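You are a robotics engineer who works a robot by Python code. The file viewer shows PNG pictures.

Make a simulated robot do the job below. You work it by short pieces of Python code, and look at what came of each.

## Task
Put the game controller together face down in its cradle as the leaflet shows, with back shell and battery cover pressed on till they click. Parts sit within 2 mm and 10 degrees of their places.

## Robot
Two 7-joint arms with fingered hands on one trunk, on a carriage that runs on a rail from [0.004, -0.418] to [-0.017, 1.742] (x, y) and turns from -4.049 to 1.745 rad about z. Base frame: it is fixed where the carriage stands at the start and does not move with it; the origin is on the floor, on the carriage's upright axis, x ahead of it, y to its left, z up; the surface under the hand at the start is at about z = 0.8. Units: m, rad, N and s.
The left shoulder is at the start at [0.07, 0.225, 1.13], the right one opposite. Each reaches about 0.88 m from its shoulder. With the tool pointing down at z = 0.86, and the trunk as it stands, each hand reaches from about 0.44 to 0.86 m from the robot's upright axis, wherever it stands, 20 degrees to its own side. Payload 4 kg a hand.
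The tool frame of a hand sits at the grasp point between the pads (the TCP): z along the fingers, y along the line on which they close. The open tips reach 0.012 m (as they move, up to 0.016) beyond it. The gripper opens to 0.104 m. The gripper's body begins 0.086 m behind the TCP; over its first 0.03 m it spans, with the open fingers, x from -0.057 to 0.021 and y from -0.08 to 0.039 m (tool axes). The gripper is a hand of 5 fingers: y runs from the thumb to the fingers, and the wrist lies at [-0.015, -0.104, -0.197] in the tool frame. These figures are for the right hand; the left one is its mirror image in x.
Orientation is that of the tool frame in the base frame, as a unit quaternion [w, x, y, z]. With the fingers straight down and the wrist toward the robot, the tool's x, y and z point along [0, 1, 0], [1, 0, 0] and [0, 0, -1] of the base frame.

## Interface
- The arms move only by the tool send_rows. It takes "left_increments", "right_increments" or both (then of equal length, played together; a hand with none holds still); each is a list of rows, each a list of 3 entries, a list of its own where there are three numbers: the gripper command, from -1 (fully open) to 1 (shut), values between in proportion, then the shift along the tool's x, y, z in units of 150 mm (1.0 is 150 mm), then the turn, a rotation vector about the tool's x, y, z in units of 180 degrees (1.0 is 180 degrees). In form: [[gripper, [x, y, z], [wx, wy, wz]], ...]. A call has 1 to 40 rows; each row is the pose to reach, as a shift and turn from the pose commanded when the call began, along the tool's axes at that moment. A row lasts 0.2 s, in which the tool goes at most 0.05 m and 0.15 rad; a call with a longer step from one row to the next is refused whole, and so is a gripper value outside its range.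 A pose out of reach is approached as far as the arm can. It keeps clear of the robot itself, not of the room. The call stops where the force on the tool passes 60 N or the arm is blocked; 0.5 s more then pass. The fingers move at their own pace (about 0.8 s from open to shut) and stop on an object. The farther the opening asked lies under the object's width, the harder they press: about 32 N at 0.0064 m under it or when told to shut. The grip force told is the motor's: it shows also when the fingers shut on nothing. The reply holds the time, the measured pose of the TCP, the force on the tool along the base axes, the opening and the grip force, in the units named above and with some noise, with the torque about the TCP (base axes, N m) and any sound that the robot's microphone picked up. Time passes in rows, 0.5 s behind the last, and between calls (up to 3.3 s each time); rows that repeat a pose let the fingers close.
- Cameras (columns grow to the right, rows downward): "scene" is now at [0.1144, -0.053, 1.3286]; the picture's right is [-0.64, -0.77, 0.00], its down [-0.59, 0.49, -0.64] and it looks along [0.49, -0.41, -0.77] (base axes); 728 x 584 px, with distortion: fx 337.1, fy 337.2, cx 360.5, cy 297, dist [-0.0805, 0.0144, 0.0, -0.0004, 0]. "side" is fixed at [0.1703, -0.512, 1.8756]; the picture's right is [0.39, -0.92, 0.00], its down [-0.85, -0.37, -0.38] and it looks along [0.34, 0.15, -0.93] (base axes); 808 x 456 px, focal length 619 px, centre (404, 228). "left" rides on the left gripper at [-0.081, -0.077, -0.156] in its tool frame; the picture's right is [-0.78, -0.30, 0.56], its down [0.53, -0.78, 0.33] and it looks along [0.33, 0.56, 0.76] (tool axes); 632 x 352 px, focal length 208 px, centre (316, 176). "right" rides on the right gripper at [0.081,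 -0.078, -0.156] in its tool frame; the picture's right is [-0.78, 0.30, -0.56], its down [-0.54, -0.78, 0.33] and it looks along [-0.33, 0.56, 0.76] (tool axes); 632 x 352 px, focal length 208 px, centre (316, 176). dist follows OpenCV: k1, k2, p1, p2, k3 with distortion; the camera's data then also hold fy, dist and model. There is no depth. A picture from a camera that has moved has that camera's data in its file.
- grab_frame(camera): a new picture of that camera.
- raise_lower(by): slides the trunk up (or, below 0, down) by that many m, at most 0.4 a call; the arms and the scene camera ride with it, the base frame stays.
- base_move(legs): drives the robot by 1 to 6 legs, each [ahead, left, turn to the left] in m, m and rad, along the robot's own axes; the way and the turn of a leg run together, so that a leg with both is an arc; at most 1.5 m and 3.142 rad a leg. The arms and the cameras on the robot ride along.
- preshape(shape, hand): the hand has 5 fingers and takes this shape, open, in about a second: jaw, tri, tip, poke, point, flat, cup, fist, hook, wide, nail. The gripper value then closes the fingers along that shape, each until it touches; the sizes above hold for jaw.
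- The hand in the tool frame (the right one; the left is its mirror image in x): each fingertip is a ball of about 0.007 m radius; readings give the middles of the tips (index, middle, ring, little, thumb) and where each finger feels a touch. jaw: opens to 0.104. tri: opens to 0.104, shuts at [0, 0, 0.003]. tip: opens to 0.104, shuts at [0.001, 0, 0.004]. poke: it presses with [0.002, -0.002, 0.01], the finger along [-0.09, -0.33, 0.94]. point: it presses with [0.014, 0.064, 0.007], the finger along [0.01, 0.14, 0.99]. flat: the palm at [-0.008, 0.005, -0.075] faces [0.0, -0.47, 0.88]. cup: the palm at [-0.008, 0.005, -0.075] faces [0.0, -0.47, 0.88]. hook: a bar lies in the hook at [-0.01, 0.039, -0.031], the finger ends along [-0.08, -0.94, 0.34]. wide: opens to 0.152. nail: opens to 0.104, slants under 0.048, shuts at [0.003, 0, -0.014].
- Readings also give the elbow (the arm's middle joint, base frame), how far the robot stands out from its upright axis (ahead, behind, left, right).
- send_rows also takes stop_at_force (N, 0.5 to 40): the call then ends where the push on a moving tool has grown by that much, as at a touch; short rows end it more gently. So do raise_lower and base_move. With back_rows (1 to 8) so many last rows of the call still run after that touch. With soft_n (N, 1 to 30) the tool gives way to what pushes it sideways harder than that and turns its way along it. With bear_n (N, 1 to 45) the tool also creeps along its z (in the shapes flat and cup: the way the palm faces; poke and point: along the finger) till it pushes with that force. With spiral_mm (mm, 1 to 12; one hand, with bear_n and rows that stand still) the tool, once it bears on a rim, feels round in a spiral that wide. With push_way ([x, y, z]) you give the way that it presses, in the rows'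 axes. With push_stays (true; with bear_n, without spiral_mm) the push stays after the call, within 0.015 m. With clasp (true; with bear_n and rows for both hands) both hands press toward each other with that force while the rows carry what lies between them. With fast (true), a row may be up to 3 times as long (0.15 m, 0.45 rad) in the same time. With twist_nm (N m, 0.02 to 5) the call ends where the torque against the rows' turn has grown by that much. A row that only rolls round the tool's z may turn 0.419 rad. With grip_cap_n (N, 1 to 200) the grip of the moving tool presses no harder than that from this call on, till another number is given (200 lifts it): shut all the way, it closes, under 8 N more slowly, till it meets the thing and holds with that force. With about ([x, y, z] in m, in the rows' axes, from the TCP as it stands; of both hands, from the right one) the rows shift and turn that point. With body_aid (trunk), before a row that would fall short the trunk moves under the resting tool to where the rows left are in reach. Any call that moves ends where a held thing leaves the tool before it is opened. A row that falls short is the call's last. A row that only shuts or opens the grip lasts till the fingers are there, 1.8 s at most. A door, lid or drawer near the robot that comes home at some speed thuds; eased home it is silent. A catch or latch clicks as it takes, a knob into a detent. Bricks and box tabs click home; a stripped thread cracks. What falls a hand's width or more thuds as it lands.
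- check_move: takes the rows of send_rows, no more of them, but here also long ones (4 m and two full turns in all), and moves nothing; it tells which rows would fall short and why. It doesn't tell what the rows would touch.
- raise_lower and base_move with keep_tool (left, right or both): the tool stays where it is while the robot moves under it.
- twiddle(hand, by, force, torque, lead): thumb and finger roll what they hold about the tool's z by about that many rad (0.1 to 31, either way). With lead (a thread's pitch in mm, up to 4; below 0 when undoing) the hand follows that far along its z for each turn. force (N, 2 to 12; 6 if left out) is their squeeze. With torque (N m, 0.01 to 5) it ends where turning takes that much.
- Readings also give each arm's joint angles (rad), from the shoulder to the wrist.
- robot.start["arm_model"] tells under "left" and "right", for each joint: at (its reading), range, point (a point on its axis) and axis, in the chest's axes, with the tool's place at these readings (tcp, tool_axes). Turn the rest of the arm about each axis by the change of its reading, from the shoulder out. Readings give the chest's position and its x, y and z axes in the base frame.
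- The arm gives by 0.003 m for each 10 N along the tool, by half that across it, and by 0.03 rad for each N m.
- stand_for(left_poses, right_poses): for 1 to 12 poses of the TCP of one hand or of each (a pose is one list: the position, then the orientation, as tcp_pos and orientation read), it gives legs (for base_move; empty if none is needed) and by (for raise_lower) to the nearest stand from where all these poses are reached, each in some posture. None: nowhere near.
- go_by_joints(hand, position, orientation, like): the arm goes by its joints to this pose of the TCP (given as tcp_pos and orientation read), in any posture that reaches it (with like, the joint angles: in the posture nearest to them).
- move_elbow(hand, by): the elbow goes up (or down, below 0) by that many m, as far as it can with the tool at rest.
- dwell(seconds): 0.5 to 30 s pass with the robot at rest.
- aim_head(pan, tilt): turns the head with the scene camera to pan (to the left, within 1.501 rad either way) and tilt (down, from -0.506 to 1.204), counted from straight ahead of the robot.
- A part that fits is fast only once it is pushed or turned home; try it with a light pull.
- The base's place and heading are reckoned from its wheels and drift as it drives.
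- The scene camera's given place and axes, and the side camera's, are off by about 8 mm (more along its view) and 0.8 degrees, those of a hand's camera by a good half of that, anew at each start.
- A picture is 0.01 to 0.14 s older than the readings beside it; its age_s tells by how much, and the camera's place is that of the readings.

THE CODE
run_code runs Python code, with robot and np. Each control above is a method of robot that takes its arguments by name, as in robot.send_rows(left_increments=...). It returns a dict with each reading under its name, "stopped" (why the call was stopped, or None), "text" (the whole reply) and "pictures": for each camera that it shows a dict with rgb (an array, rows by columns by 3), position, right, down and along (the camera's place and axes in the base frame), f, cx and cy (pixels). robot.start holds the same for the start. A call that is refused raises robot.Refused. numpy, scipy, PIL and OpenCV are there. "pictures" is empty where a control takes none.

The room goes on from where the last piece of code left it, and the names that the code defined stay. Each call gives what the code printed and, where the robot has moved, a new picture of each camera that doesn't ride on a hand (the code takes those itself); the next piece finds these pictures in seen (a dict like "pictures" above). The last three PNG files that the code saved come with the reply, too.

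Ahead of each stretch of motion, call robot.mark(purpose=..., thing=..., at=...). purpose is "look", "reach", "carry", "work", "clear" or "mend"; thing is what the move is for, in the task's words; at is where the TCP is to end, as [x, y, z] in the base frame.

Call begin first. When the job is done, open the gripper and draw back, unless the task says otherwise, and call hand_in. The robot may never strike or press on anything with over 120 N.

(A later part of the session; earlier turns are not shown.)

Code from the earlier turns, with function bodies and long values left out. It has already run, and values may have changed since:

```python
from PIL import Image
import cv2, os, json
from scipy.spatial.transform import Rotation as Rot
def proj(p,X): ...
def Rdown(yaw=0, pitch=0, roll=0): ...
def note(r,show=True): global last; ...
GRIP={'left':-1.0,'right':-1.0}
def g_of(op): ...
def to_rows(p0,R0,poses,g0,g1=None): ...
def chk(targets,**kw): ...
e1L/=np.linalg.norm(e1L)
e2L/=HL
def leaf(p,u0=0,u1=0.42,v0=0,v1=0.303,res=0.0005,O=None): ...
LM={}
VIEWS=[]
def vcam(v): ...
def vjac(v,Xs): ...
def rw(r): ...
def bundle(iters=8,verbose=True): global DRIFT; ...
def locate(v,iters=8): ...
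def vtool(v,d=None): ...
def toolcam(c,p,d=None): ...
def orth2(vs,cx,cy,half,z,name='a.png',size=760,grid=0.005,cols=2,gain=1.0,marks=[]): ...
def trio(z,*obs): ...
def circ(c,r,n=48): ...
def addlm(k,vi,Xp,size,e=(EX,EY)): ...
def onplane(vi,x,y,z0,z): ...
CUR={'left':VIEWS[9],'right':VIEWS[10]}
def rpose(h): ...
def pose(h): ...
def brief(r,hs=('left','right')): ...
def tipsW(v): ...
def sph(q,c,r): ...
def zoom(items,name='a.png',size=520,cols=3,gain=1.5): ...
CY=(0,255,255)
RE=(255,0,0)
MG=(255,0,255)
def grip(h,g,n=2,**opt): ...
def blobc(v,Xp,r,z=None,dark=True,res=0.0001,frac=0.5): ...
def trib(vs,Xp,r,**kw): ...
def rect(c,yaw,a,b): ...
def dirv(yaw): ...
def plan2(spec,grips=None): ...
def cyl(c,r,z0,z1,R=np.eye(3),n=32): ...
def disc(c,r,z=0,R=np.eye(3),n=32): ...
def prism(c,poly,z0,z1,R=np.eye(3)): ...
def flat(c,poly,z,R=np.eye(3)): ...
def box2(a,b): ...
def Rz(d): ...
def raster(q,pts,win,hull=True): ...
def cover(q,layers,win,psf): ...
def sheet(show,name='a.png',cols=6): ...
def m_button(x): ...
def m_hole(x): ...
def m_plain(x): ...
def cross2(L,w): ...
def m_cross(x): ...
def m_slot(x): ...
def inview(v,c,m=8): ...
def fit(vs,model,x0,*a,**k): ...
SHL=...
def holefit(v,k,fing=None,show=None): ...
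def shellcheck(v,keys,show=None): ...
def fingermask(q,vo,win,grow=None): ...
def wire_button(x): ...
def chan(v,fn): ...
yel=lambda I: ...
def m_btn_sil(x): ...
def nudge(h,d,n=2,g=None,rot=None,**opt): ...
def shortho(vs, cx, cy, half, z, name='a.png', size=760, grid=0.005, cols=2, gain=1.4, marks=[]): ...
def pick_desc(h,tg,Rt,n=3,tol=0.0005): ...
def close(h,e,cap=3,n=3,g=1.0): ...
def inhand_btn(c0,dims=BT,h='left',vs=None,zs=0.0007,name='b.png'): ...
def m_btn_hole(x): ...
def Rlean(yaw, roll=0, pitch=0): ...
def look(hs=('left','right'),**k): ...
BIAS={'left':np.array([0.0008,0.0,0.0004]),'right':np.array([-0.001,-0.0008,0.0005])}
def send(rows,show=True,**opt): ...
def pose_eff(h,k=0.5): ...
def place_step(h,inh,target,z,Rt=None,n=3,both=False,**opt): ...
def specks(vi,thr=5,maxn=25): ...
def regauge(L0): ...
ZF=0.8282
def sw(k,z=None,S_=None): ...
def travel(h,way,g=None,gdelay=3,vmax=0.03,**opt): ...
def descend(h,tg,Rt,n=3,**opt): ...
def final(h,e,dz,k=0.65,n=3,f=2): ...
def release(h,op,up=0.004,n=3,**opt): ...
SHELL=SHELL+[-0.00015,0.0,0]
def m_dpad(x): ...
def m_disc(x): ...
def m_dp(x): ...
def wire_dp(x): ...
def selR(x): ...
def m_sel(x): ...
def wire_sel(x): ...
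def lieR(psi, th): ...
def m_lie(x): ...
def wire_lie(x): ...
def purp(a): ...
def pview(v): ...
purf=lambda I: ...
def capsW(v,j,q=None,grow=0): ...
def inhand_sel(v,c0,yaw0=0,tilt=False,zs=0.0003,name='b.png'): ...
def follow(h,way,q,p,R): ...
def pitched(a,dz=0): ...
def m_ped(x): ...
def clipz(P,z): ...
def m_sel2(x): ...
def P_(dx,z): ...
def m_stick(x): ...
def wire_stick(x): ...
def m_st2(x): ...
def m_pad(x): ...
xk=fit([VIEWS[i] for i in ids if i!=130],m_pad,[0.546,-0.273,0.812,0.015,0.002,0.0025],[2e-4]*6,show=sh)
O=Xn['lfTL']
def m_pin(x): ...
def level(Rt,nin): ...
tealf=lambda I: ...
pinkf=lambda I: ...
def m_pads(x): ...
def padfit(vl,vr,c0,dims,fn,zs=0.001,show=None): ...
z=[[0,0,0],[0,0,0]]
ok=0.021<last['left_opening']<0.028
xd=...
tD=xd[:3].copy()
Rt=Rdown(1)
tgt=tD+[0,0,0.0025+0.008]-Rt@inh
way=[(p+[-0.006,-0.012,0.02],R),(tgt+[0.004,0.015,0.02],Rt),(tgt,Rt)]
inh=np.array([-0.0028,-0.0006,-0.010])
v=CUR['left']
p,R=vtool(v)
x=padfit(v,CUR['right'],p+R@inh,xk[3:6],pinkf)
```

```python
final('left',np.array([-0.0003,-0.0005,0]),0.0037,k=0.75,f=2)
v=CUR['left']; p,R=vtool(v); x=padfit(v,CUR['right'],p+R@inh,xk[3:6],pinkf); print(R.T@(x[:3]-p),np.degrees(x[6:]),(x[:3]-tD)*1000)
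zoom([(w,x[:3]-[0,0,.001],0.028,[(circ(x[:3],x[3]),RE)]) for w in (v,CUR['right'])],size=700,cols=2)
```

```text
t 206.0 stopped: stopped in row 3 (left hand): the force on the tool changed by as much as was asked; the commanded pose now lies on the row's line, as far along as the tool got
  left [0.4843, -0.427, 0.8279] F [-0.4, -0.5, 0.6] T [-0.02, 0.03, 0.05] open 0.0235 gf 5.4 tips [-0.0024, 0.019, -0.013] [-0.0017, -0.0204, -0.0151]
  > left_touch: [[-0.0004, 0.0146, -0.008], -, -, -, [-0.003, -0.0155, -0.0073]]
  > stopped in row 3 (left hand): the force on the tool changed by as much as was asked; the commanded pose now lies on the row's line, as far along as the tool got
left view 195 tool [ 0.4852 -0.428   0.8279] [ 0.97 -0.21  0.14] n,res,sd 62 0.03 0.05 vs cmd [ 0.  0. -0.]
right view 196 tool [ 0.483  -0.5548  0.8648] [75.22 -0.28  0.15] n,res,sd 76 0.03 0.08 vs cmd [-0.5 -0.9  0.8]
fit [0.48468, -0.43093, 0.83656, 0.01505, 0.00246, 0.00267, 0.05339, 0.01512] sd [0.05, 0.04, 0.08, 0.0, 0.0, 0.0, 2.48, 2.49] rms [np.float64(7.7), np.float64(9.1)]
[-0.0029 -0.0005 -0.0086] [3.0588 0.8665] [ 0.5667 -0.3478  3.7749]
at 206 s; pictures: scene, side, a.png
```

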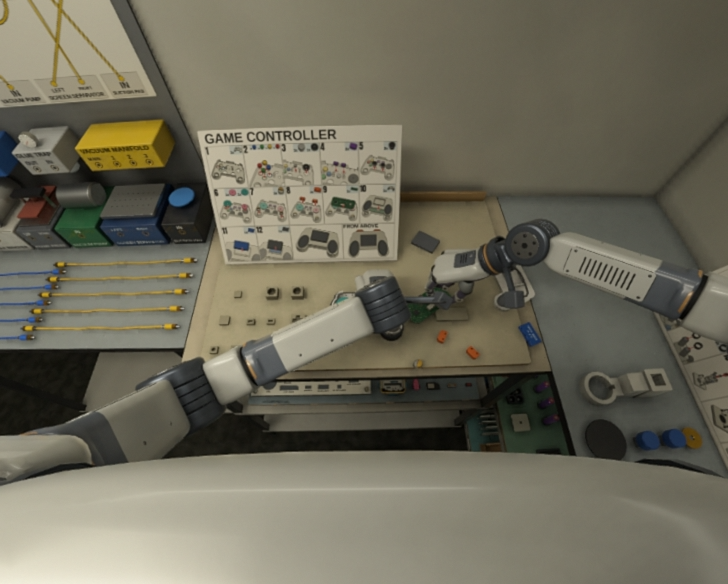

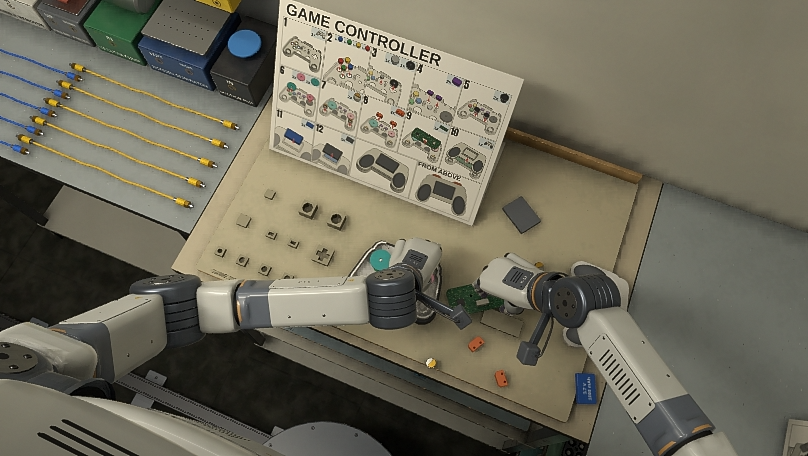

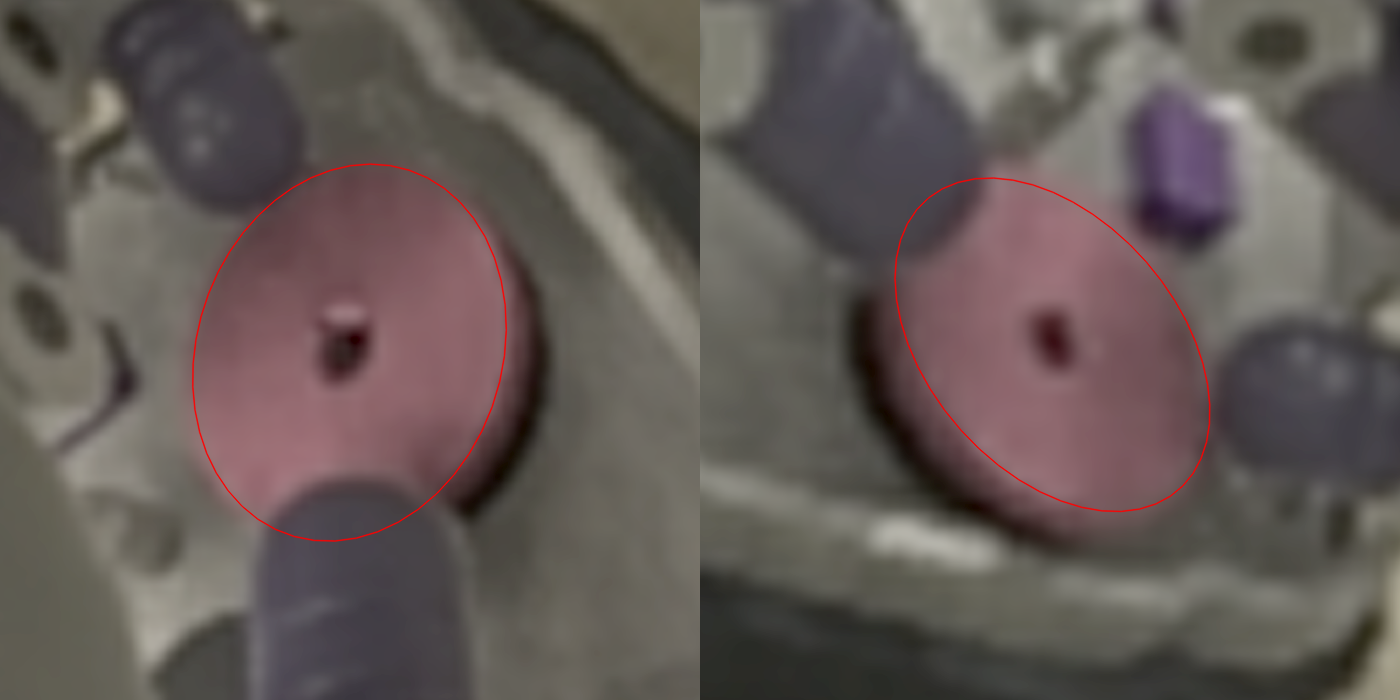

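```python
robot.mark(purpose='clear',thing='pink pad',at=[0.485,-0.428,0.836])
release('left',0.031,up=0.008)
look(n=6); v=CUR['left']; p,R=vtool(v); x=padfit(v,CUR['right'],tD+[0,0,0.0026],xk[3:6],pinkf,zs=0.003); print(np.degrees(x[6:]),(x[:3]-tD)*1000)
x=fit([v,CUR['right']],m_pad,np.r_[x[:6],0,0],[2e-4]*3+[0]*3+[0.01]*2,fing=[v],show=(sh:=[]),prior=[1,1,.002,1,1,1,.1,.1]); print(np.degrees(x[6:]),(x[:3]-tD)*1000)
zoom([(w,x[:3]-[0,0,.001],0.028,[(circ(x[:3],x[3]),RE)]) for w in (v,CUR['right'])],size=700,cols=2)
```

```text
t 207.6 stopped: None
  left [0.4845, -0.4271, 0.8372] F [0.0, 0.1, -0.1] T [0.01, -0.01, 0.01] open 0.0308 gf 0.1 tips [-0.0019, 0.0231, -0.0135] [-0.0031, -0.0237, -0.0149]
left view 197 tool [ 0.4849 -0.4278  0.8353] [ 0.97 -0.23  0.14] n,res,sd 64 0.03 0.05 vs cmd [-0.3  0.3 -0.6]
right view 198 tool [ 0.4829 -0.5549  0.865 ] [75.22 -0.27  0.14] n,res,sd 71 0.03 0.09 vs cmd [-0.6 -0.9  1. ]
fit [0.4842, -0.43077, 0.83485, 0.01505, 0.00246, 0.00267, 0.04819, -0.02779] sd [0.03, 0.03, 0.05, 0.0, 0.0, 0.0, 1.76, 2.02] rms [np.float64(7.5), np.float64(7.9)]
[ 2.7612 -1.5923] [ 0.0878 -0.1819  2.0646]
fit [0.48409, -0.43071, 0.83503, 0.01505, 0.00246, 0.00267, 0.0684, 0.05646] sd [0.07, 0.08, 0.12, 0.0, 0.0, 0.0, 4.75, 5.24] rms [np.float64(7.2), np.float64(7.7)]
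[3.9192 3.2351] [-0.0204 -0.1189  2.2462]
at 208 s; pictures: scene, side, a.png
```

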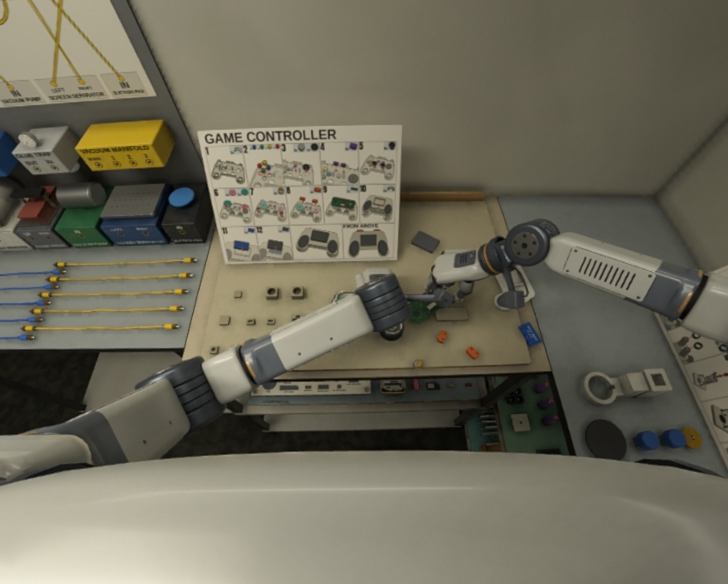

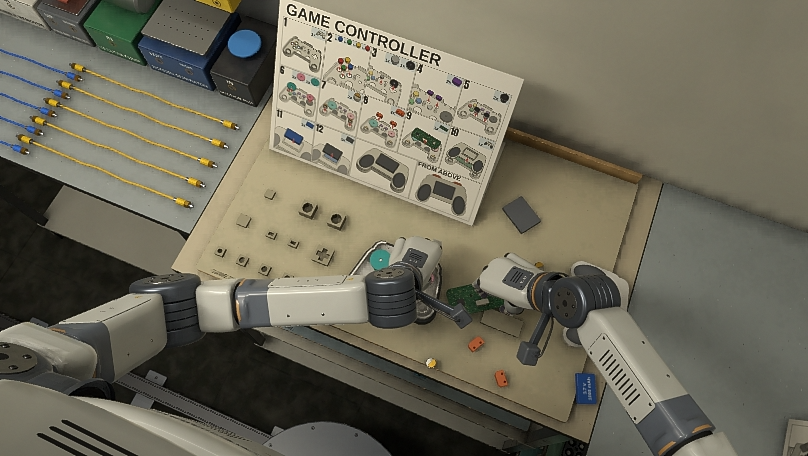

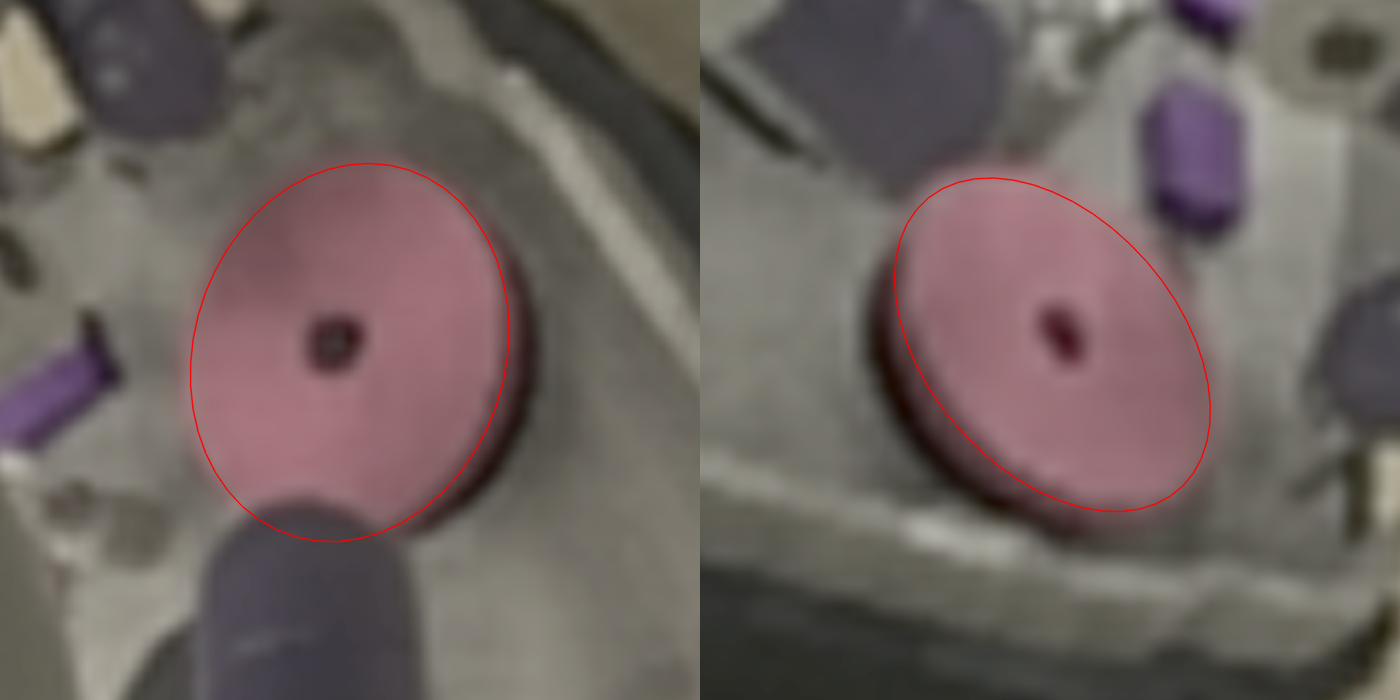

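```python
PAN={7:(0.084,0.166,0.112,0.203),8:(0.166,0.247,0.112,0.203),9:(0.247,0.329,0.112,0.203),10:(0.329,0.41,0.112,0.203),11:(0.003,0.085,0.203,0.293),12:(0.084,0.166,0.203,0.293),13:(0.166,0.288,0.203,0.293),14:(0.288,0.41,0.203,0.293)}
def bestviews(k,n=6):
    u0,u1,v0,v1=PAN[k]; C=[O+u*e1L+v*e2L for u in (u0,u1) for v in (v0,v1)]; out=[]
    for i,w in enumerate(VIEWS):
        if 't' not in w or w['c'] not in('left','right'): continue
        q=vcam(w)
        if min((c-q['position'])@q['along'] for c in C)<0.03: continue
        uv=proj(q,np.array(C))
        if uv.min()<-5 or uv[:,0].max()>637 or uv[:,1].max()>357: continue
        a=cv2.contourArea(uv[[0,1,3,2]].astype(np.float32)); im=leaf(q,u0,u1,v0,v1,0.002); out.append((a*(np.mean(im.mean(2)>90))**2,i))
    return [i for a,i in sorted(out)[::-1]][:n]
ims=[]
for k in (7,8):
    ids=bestviews(k,12)[::3]; print(k,ids)
    ims.append(np.hstack([cv2.resize(leaf(vcam(VIEWS[i]),*PAN[k],res=0.0002),(400,445)) for i in ids]))
Image.fromarray(np.vstack(ims)).save('a.png')
```

```text
7 [188, 186, 138, 70]
8 [186, 70, 68, 73]
at 208 s; pictures: a.png
```

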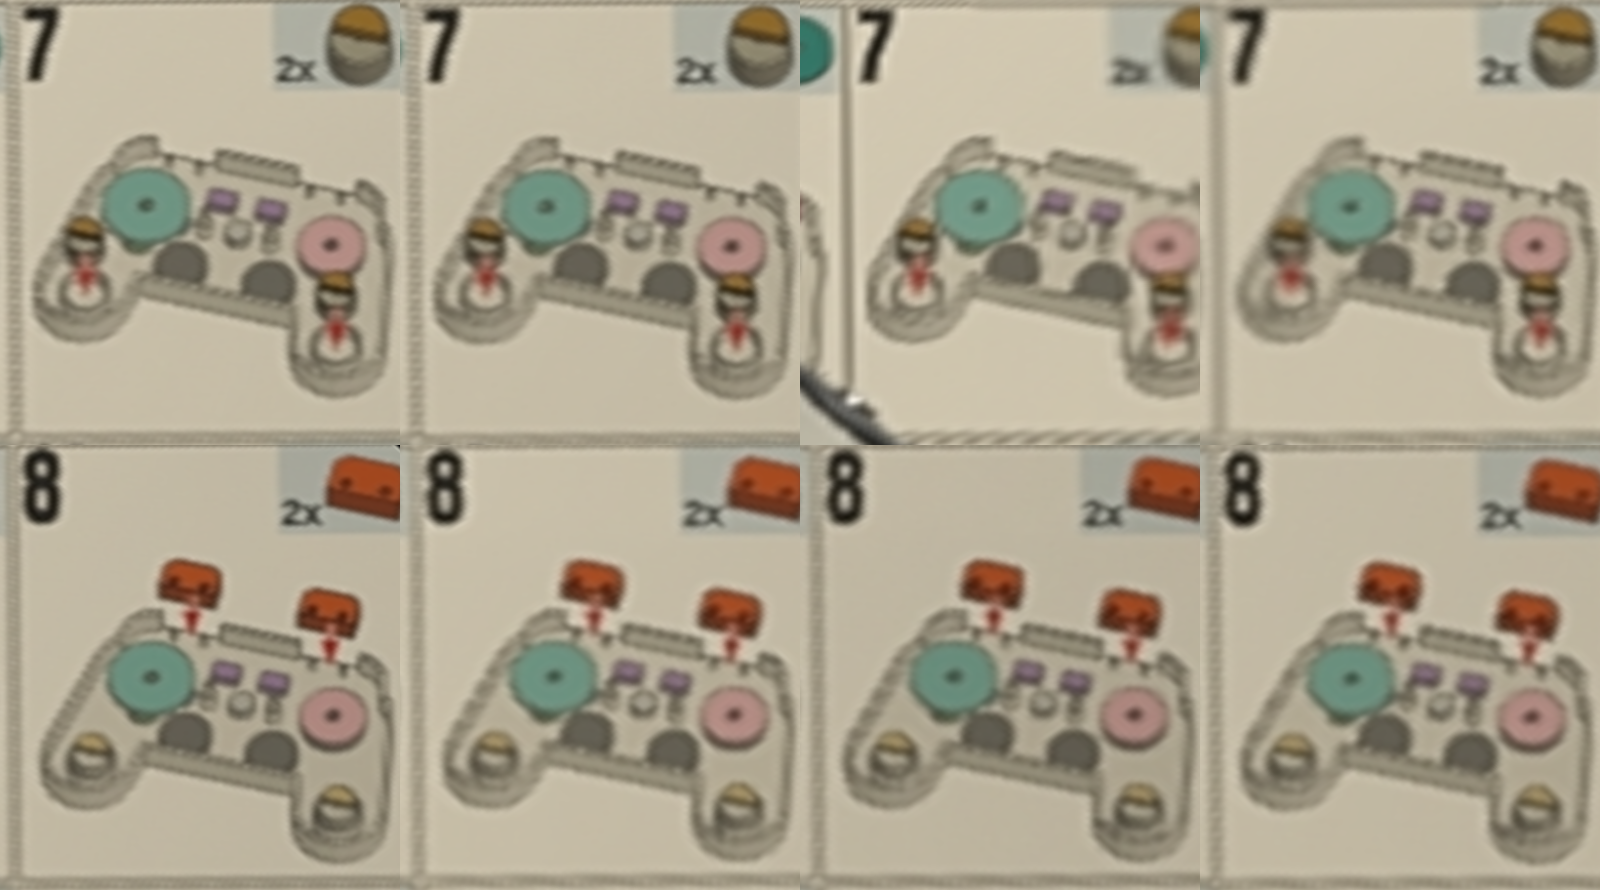

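```python
def near(c,n=10,m=12,uniq=0.015,i0=0):
    ds=sorted([(np.linalg.norm(vcam(w)['position']-c),-i) for i,w in enumerate(VIEWS) if i>=i0 and 't' in w and inview(w,c,m)]); out=[]
    for d,i in ds:
        if all(np.linalg.norm(vcam(VIEWS[-i])['position']-vcam(VIEWS[j])['position'])>uniq for j in out): out.append(-i)
    return out[:n]
mA=np.array([0.353,-0.497,0.818]); mB=np.array([0.59,-0.61,0.818]); it=[]
for c in (mA,mB):
    ids=near(c,12,uniq=0.03); print([(i,VIEWS[i]['c']) for i in ids]); it+=[(VIEWS[i],c,0.02,[]) for i in ids]+[(VIEWS[ids[0]],c,0.02,[])]*(12-len(ids))
zoom(it,size=260,cols=6)
```

```text
[(30, 'right'), (9, 'left'), (40, 'right'), (16, 'right'), (158, 'left'), (126, 'left'), (45, 'left'), (166, 'left'), (120, 'left'), (154, 'left'), (8, 'right'), (164, 'left')]
[(195, 'left'), (52, 'right'), (96, 'left'), (16, 'right'), (9, 'left'), (30, 'right'), (31, 'left'), (7, 'left'), (126, 'left'), (54, 'left'), (158, 'left'), (8, 'right')]
at 208 s; pictures: a.png
```

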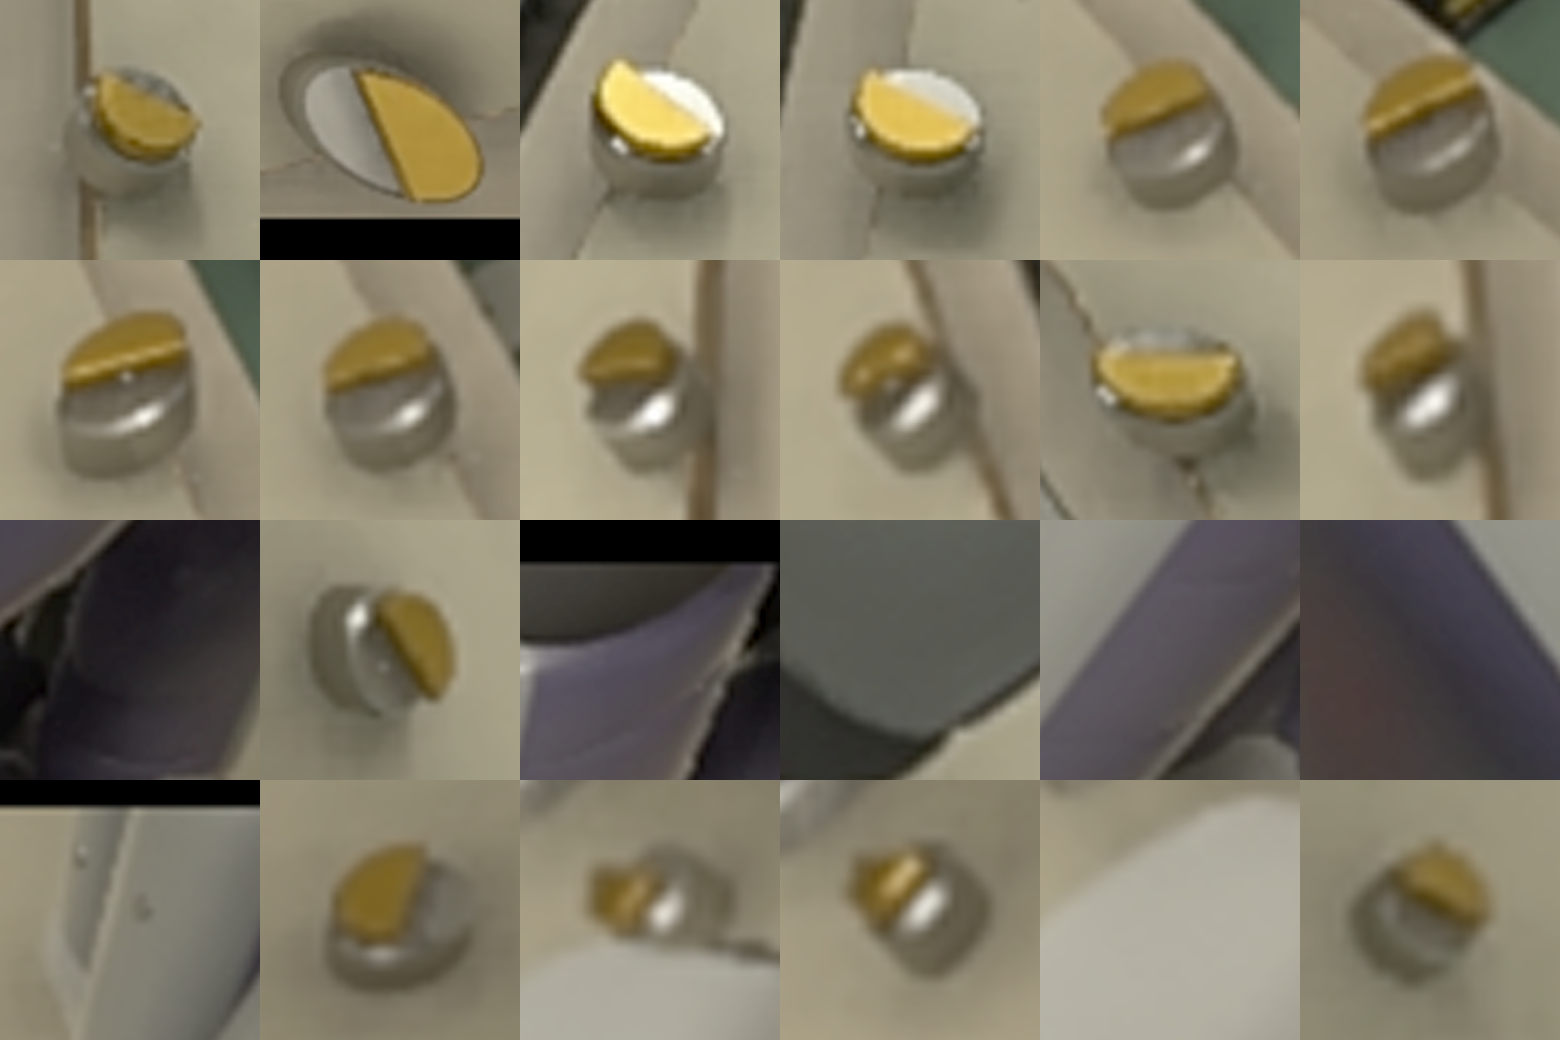

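```python
def half(r,n=14): a=np.linspace(-np.pi/2,np.pi/2,n); return np.c_[r*np.cos(a),r*np.sin(a)]
def m_mot(x):
    # x,y,z of body top, yaw of weight, r, h, rw, z0, z1
    c=x[:3]; r,h,rw,z0,z1=x[4:9]; Q=Rot.from_rotvec([x[9],x[10],0]).as_matrix() if len(x)>9 else np.eye(3); R=Q@Rz(np.degrees(x[3]))
    return [cyl(c,r,-h,0,Q),disc(c,r,0,Q),prism(c,half(rw),z0,z1,R),flat(c,half(rw),z1,R)]
def wire_mot(x):
    c=x[:3]; r,h,rw,z0,z1=x[4:9]; Q=Rot.from_rotvec([x[9],x[10],0]).as_matrix() if len(x)>9 else np.eye(3); R=Q@Rz(np.degrees(x[3])); cl=lambda a:np.vstack([a,a[:1]])
    return [(cl(disc(c,r,0,Q)),RE),(cl(disc(c,r,-h,Q)),MG),(cl(flat(c,half(rw),z1,R)),CY)]
sh=[]; idA=[30,9,198,16,158,126,45]
mA=fit([VIEWS[i] for i in idA],m_mot,[0.353,-0.497,0.820,np.radians(-120),0.0085,0.010,0.008,0.0005,0.004],[2e-4]*3+[0.02]+[2e-4]*5,show=sh,iters=14); print(np.degrees(mA[3]))
idB=[198,7,158,8,126]
mB=fit([VIEWS[i] for i in idB],m_mot,np.r_[0.59,-0.61,mA[2],np.radians(-10),mA[4:]],[2e-4]*2+[0,0.02]+[0]*5,show=sh,iters=16); print(np.degrees(mB[3]))
sheet(sh,'a.png',6)
def m_ring(x):
    c=x[:3]; ro,ri,h=x[3:6]
    return [cyl(c,ro,-h,0),disc(c,ro),disc(c,ri),[disc(c,ri),disc(c,ri,-h)]]
sh=[]; RG_={}
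for k,s in (('L',1),('R',-1)):
    c=sw((-0.048,0.058*s),ZF+0.007); ids=near(c,7,uniq=0.04,i0=160); print(ids)
    RG_[k]=fit([VIEWS[i] for i in ids],m_ring,np.r_[c,0.0115,0.0095,0.007],[2e-4]*6,show=sh,iters=12,margin=1.5); print(k,(Rz(-SHELL[2])@(RG_[k][:3]-sw((0,0))))*1000)
sheet(sh,'b.png',7)
```

```text
fit [0.35384, -0.49628, 0.8207, -1.942, 0.0082, 0.01083, 0.00748, -0.00047, 0.00504] sd [0.02, 0.02, 0.04, 6.0, 0.02, 0.09, 0.02, 0.09, 0.06] rms [np.float64(6.7), np.float64(5.4), np.float64(8.0), np.float64(7.5), np.float64(6.1), np.float64(6.1), np.float64(6.2)]
-111.26817435483466
fit [0.58784, -0.61017, 0.8207, 0.67036, 0.0082, 0.01083, 0.00748, -0.00047, 0.00504] sd [0.06, 0.05, 0.0, 17.56, 0.0, 0.0, 0.0, 0.0, 0.0] rms [np.float64(5.4), np.float64(4.0), np.float64(3.8), np.float64(4.2), np.float64(6.2)]
38.40875374731863
[188, 184, 168, 174, 195, 164, 196]
fit [0.43574, -0.32981, 0.83626, 0.01144, 0.0091, 0.00611] sd [0.01, 0.01, 0.02, 0.01, 0.01, 0.05] rms [np.float64(9.4), np.float64(7.6), np.float64(8.4), np.float64(8.8), np.float64(12.5), np.float64(9.7), np.float64(13.4)]
L [-47.8753  58.204    8.0638]
[184, 195, 160, 196, 176, 164]
fit [0.43543, -0.44554, 0.83481, 0.01143, 0.00944, 0.00372] sd [0.01, 0.01, 0.03, 0.02, 0.02, 0.11] rms [np.float64(7.0), np.float64(5.5), np.float64(6.6), np.float64(5.6), np.float64(9.5), np.float64(7.8)]
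R [-49.1751 -57.5228   6.6062]
at 208 s; pictures: a.png, b.png
```

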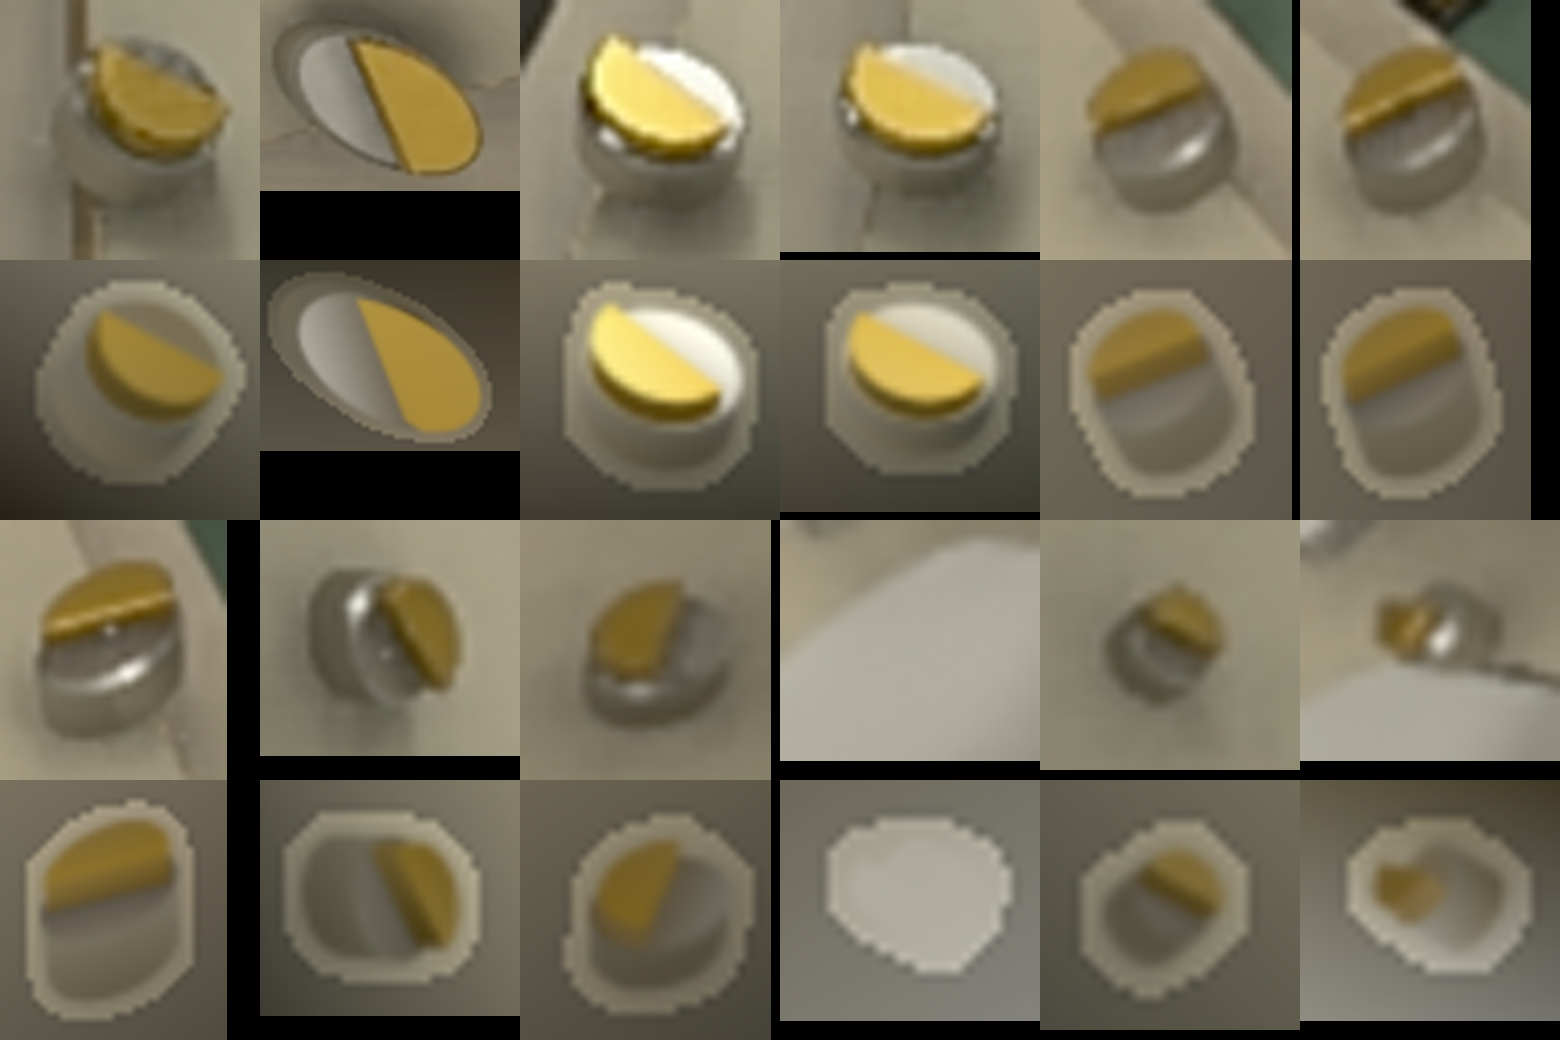

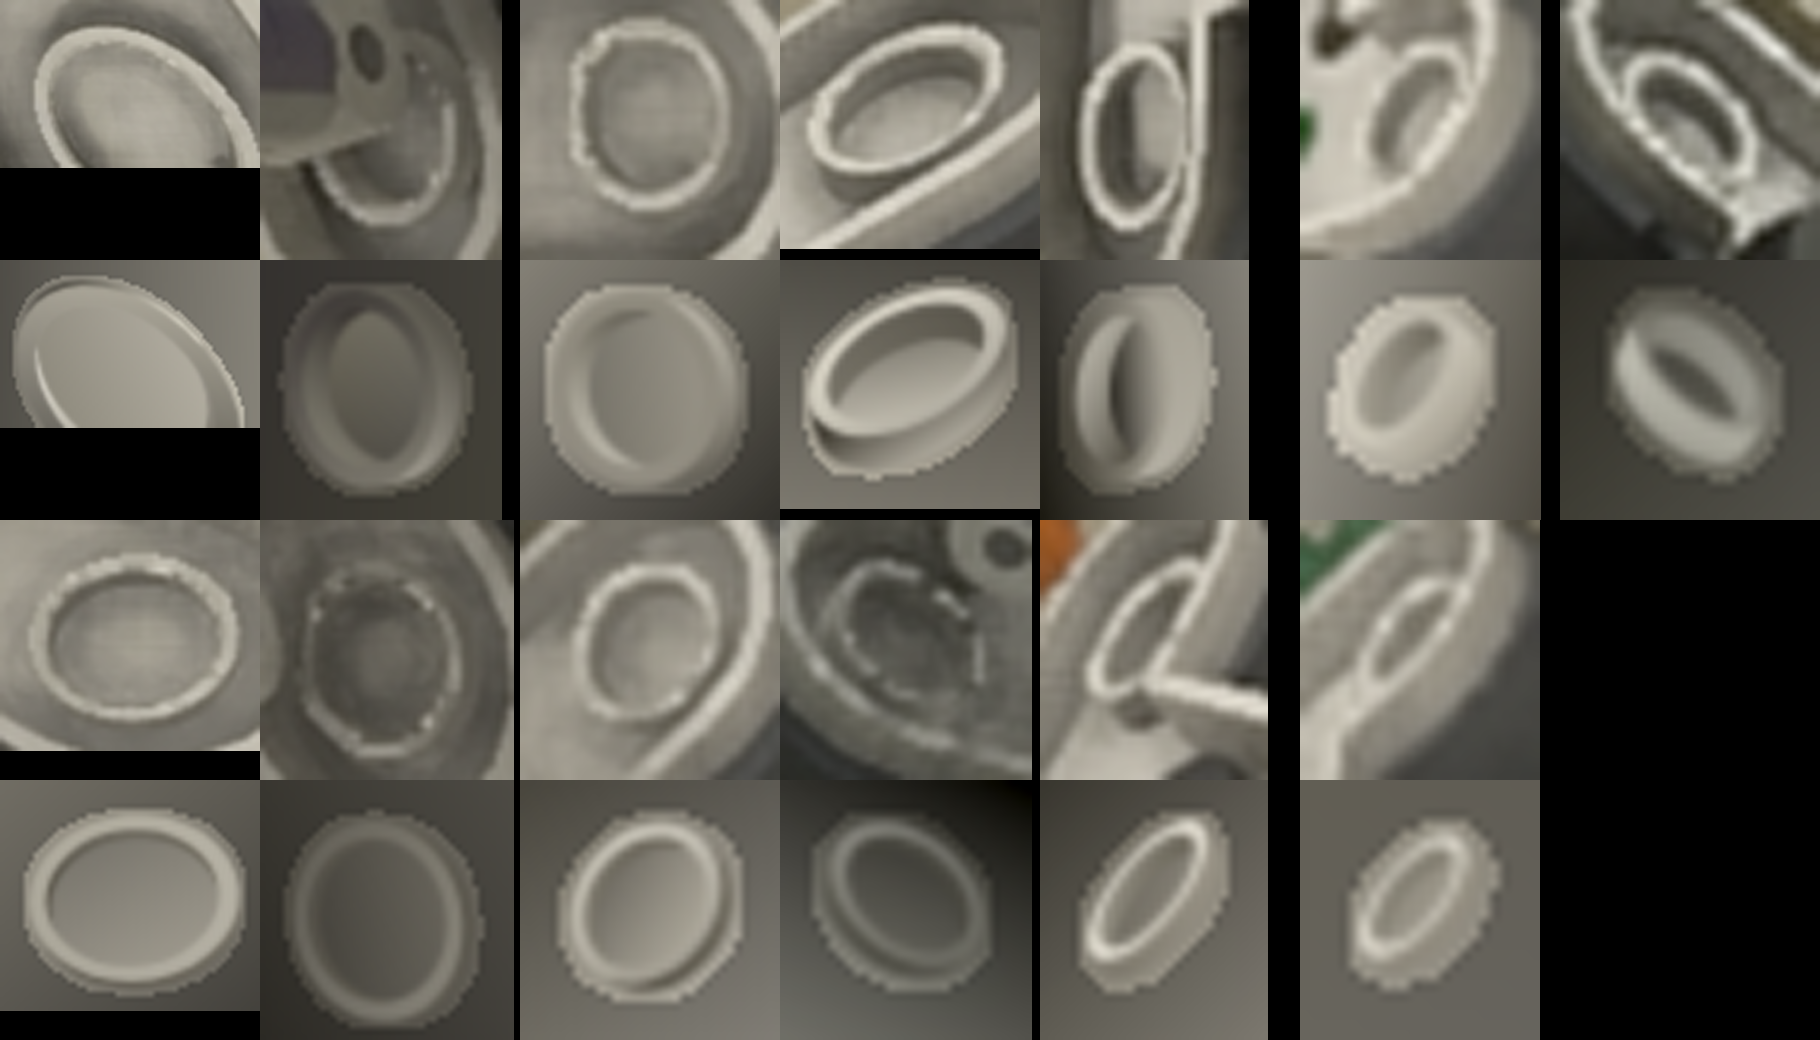

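```python
def m_ann(x): return [disc(x[:3],x[3]),disc(x[:3],x[4])]
def ringfit(vs,c,z=True,**k): return fit(vs,m_ann,np.r_[c,0.0114,0.0094],[2e-4,2e-4,2e-4*z,1e-4*z,1e-4*z],iters=12,margin=1.0,**k)
sh=[]
for k,s,ids in (('L',1,(188,186,168,174,170,178,195)),('R',-1,(184,182,160,180,187,156))):
    c=sw((-0.049,0.0575*s),ZF+0.0066)+[0,-0.0004,0]
    RG_[k]=ringfit([VIEWS[i] for i in ids],c,show=sh); print(k,(Rz(-SHELL[2])@(RG_[k][:3]-sw((0,0))))*1000)
sheet(sh,'b.png',7)
shortho([VIEWS[168],VIEWS[174]],-0.045,0.055,0.035,0.839,'a.png',size=700)
shortho([VIEWS[184],VIEWS[187]],-0.045,-0.055,0.035,0.839,'c.png',size=700)
```

```text
fit [0.43461, -0.33155, 0.83458, 0.01146, 0.00978] sd [0.01, 0.01, 0.01, 0.01, 0.01] rms [np.float64(9.0), np.float64(9.8), np.float64(7.8), np.float64(9.2), np.float64(8.5), np.float64(9.2), np.float64(10.5)]
L [-49.0237  56.4745   6.3826]
fit [0.43554, -0.44568, 0.83432, 0.01142, 0.00977] sd [0.01, 0.01, 0.03, 0.01, 0.01] rms [np.float64(7.2), np.float64(7.3), np.float64(6.5), np.float64(7.5), np.float64(9.8), np.float64(6.7)]
R [-49.067  -57.6601   6.1213]
at 208 s; pictures: b.png, a.png, c.png
```

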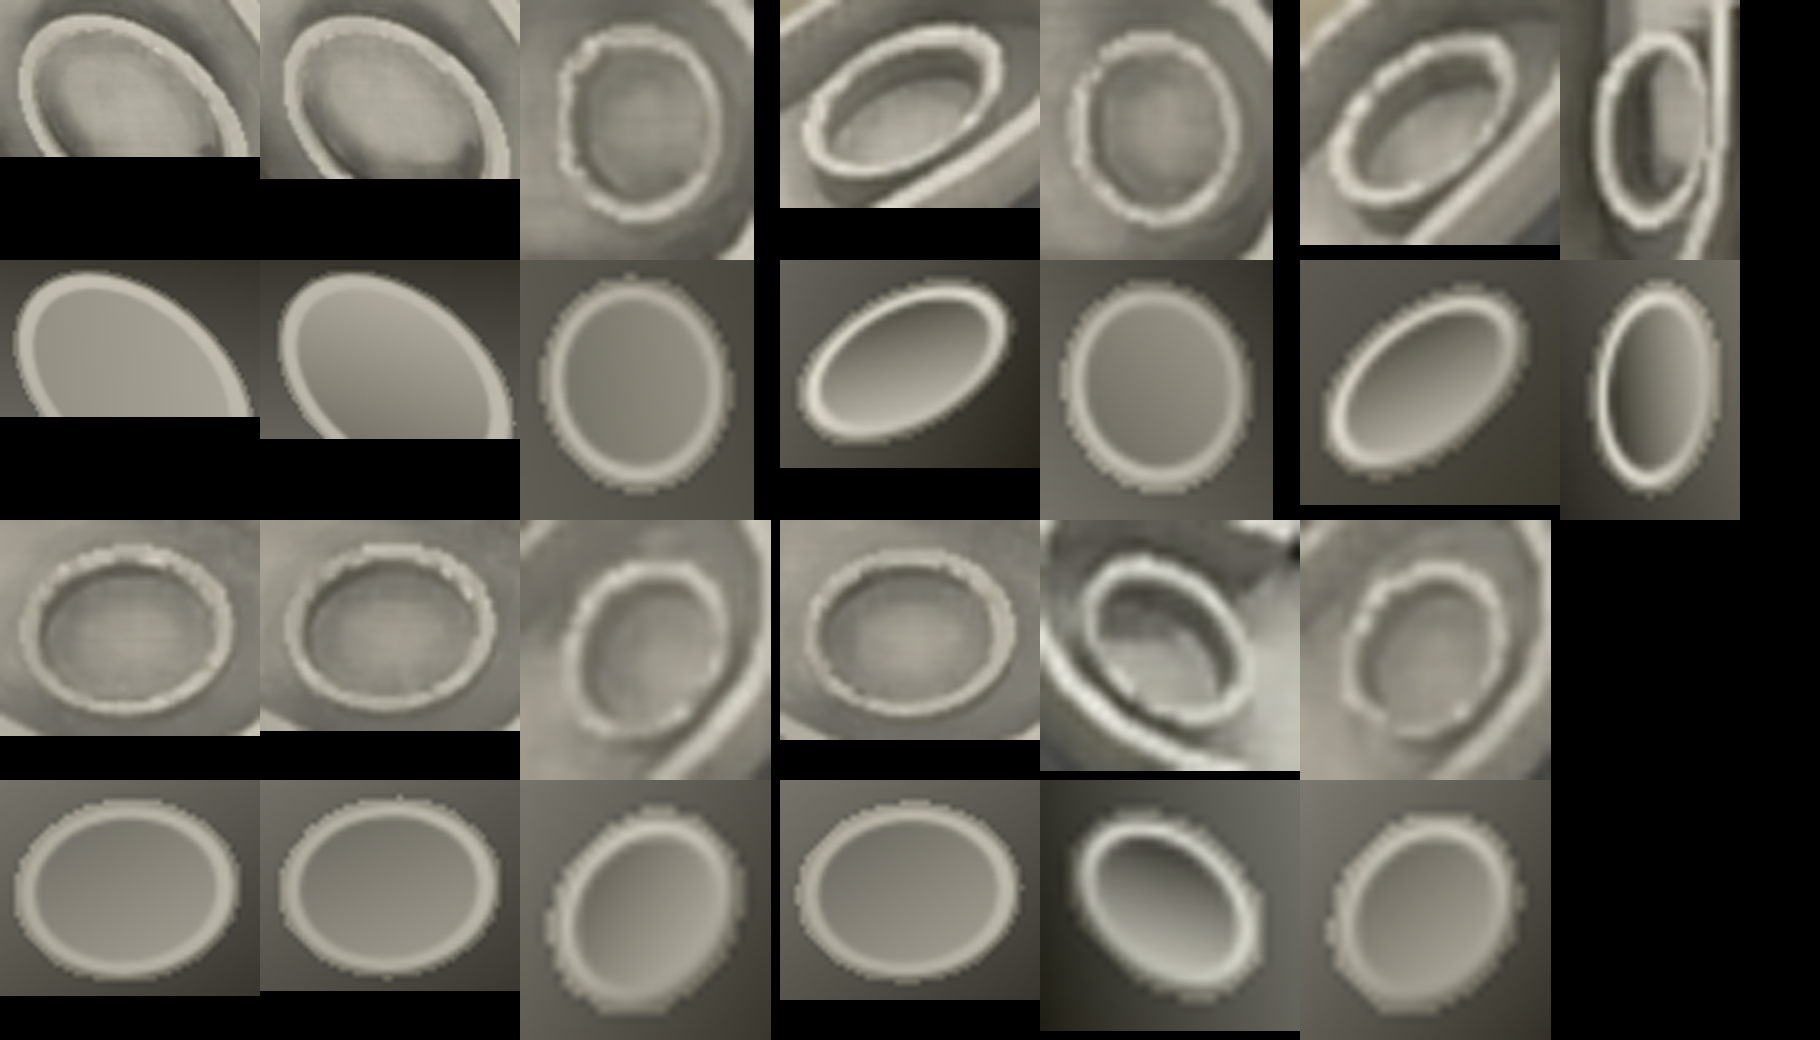

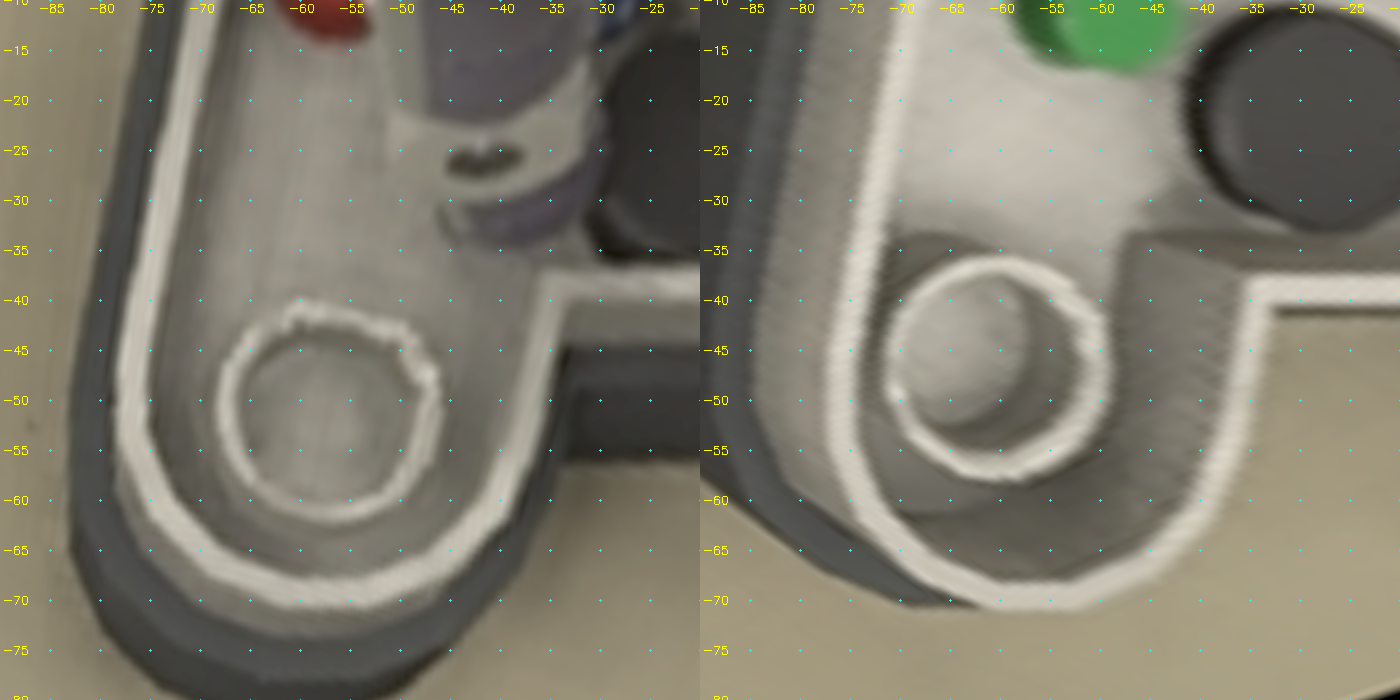

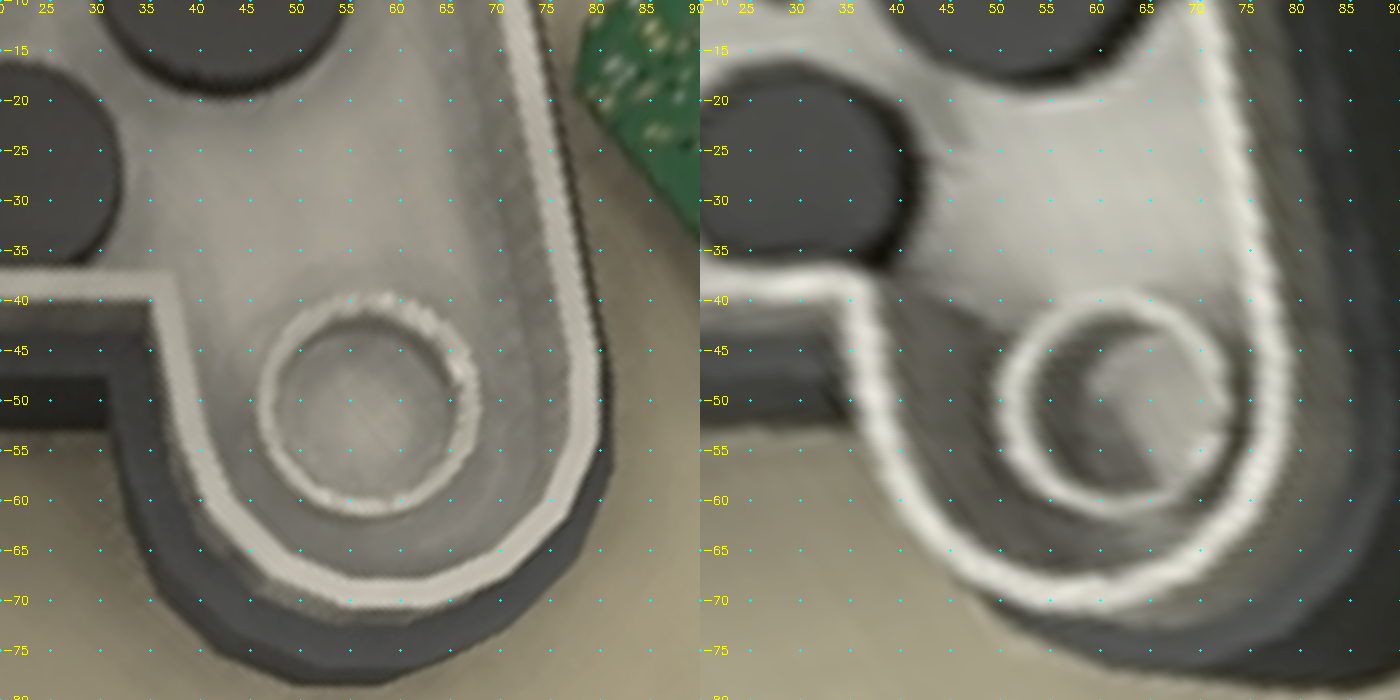

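```python
SHELL=np.array(SHELL,float); SHELL[1]-=0.0006; SHELL[0]-=0.0001; SHL['ML']=(-0.049,0.057); SHL['MR']=(-0.049,-0.057)
MOT=[0.0082,0.0108,0.0075,0.0,0.005]
for k,l in LM.items():
    X=l.get('X')
    if X is not None and (np.linalg.norm(X[:2]-mA[:2])<0.014 or np.linalg.norm(X[:2]-mB[:2])<0.014): l['gone']=True; print('gone',k)
Rt=Rdown(-111); NB=np.array([-0.0022,-0.0004,-0.0142]); tg=np.r_[mA[:2],0.8188]-Rt@NB
robot.mark(purpose='reach',thing='first motor',at=[float(a) for a in tg])
p,R=pose('left'); BIAS['left']=np.array([0,0,-0.0005])
way=[(p+[-0.004,0,0.018],R),(np.r_[0.385,-0.478,0.856],Rdown(-85)),(tg+[0,0,0.02],Rt)]
chk({'left':way})
travel('left',way,g=g_of(0.025),gdelay=3)
look(n=6); v=CUR['left']; p,R=vtool(v); print(v['tips'][[0,4]].round(4))
x=fit([v,CUR['right']],m_mot,mA,[2e-4]*2+[0,0.02]+[0]*5,fing=[v],show=(sh:=[])); print(R.T@(x[:3]-p),np.degrees(x[3]))
zoom([(w,x[:3],0.035,wire_mot(x)) for w in (v,CUR['right'])],size=700,cols=2)
```

```text
every row is in reach
left fingertips at the last pose, as now bent (base frame): [[0.345, -0.518, 0.84], [0.365, -0.497, 0.875], [0.381, -0.499, 0.883], [0.392, -0.502, 0.89], [0.362, -0.474, 0.841]]
t 211.9 stopped: None
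  left [0.3551, -0.495, 0.8267] F [-0.4, 0.0, -0.1] T [-0.02, 0.02, -0.01] open 0.0265 gf 0.0 tips [-0.002, 0.0202, -0.0142] [-0.0021, -0.0211, -0.0152]
left view 199 tool [ 0.3541 -0.4971  0.8253] [-110.86   -0.28   -0.02] n,res,sd 3 0.23 0.33 vs cmd [-1.8  0.5  0.1]
right view 200 tool [ 0.483  -0.5548  0.865 ] [75.22 -0.28  0.14] n,res,sd 77 0.03 0.09 vs cmd [-0.6 -0.9  1. ]
[[-0.002   0.0202 -0.0142]
 [-0.0021 -0.0211 -0.0152]]
fit [0.35389, -0.4959, 0.8207, -1.93504, 0.0082, 0.01083, 0.00748, -0.00047, 0.00504] sd [0.07, 0.07, 0.0, 18.02, 0.0, 0.0, 0.0, 0.0, 0.0] rms [np.float64(4.1), np.float64(6.0)]
[-0.0006 -0.001   0.0046] -110.8694574180969
at 212 s; pictures: scene, side, a.png
```

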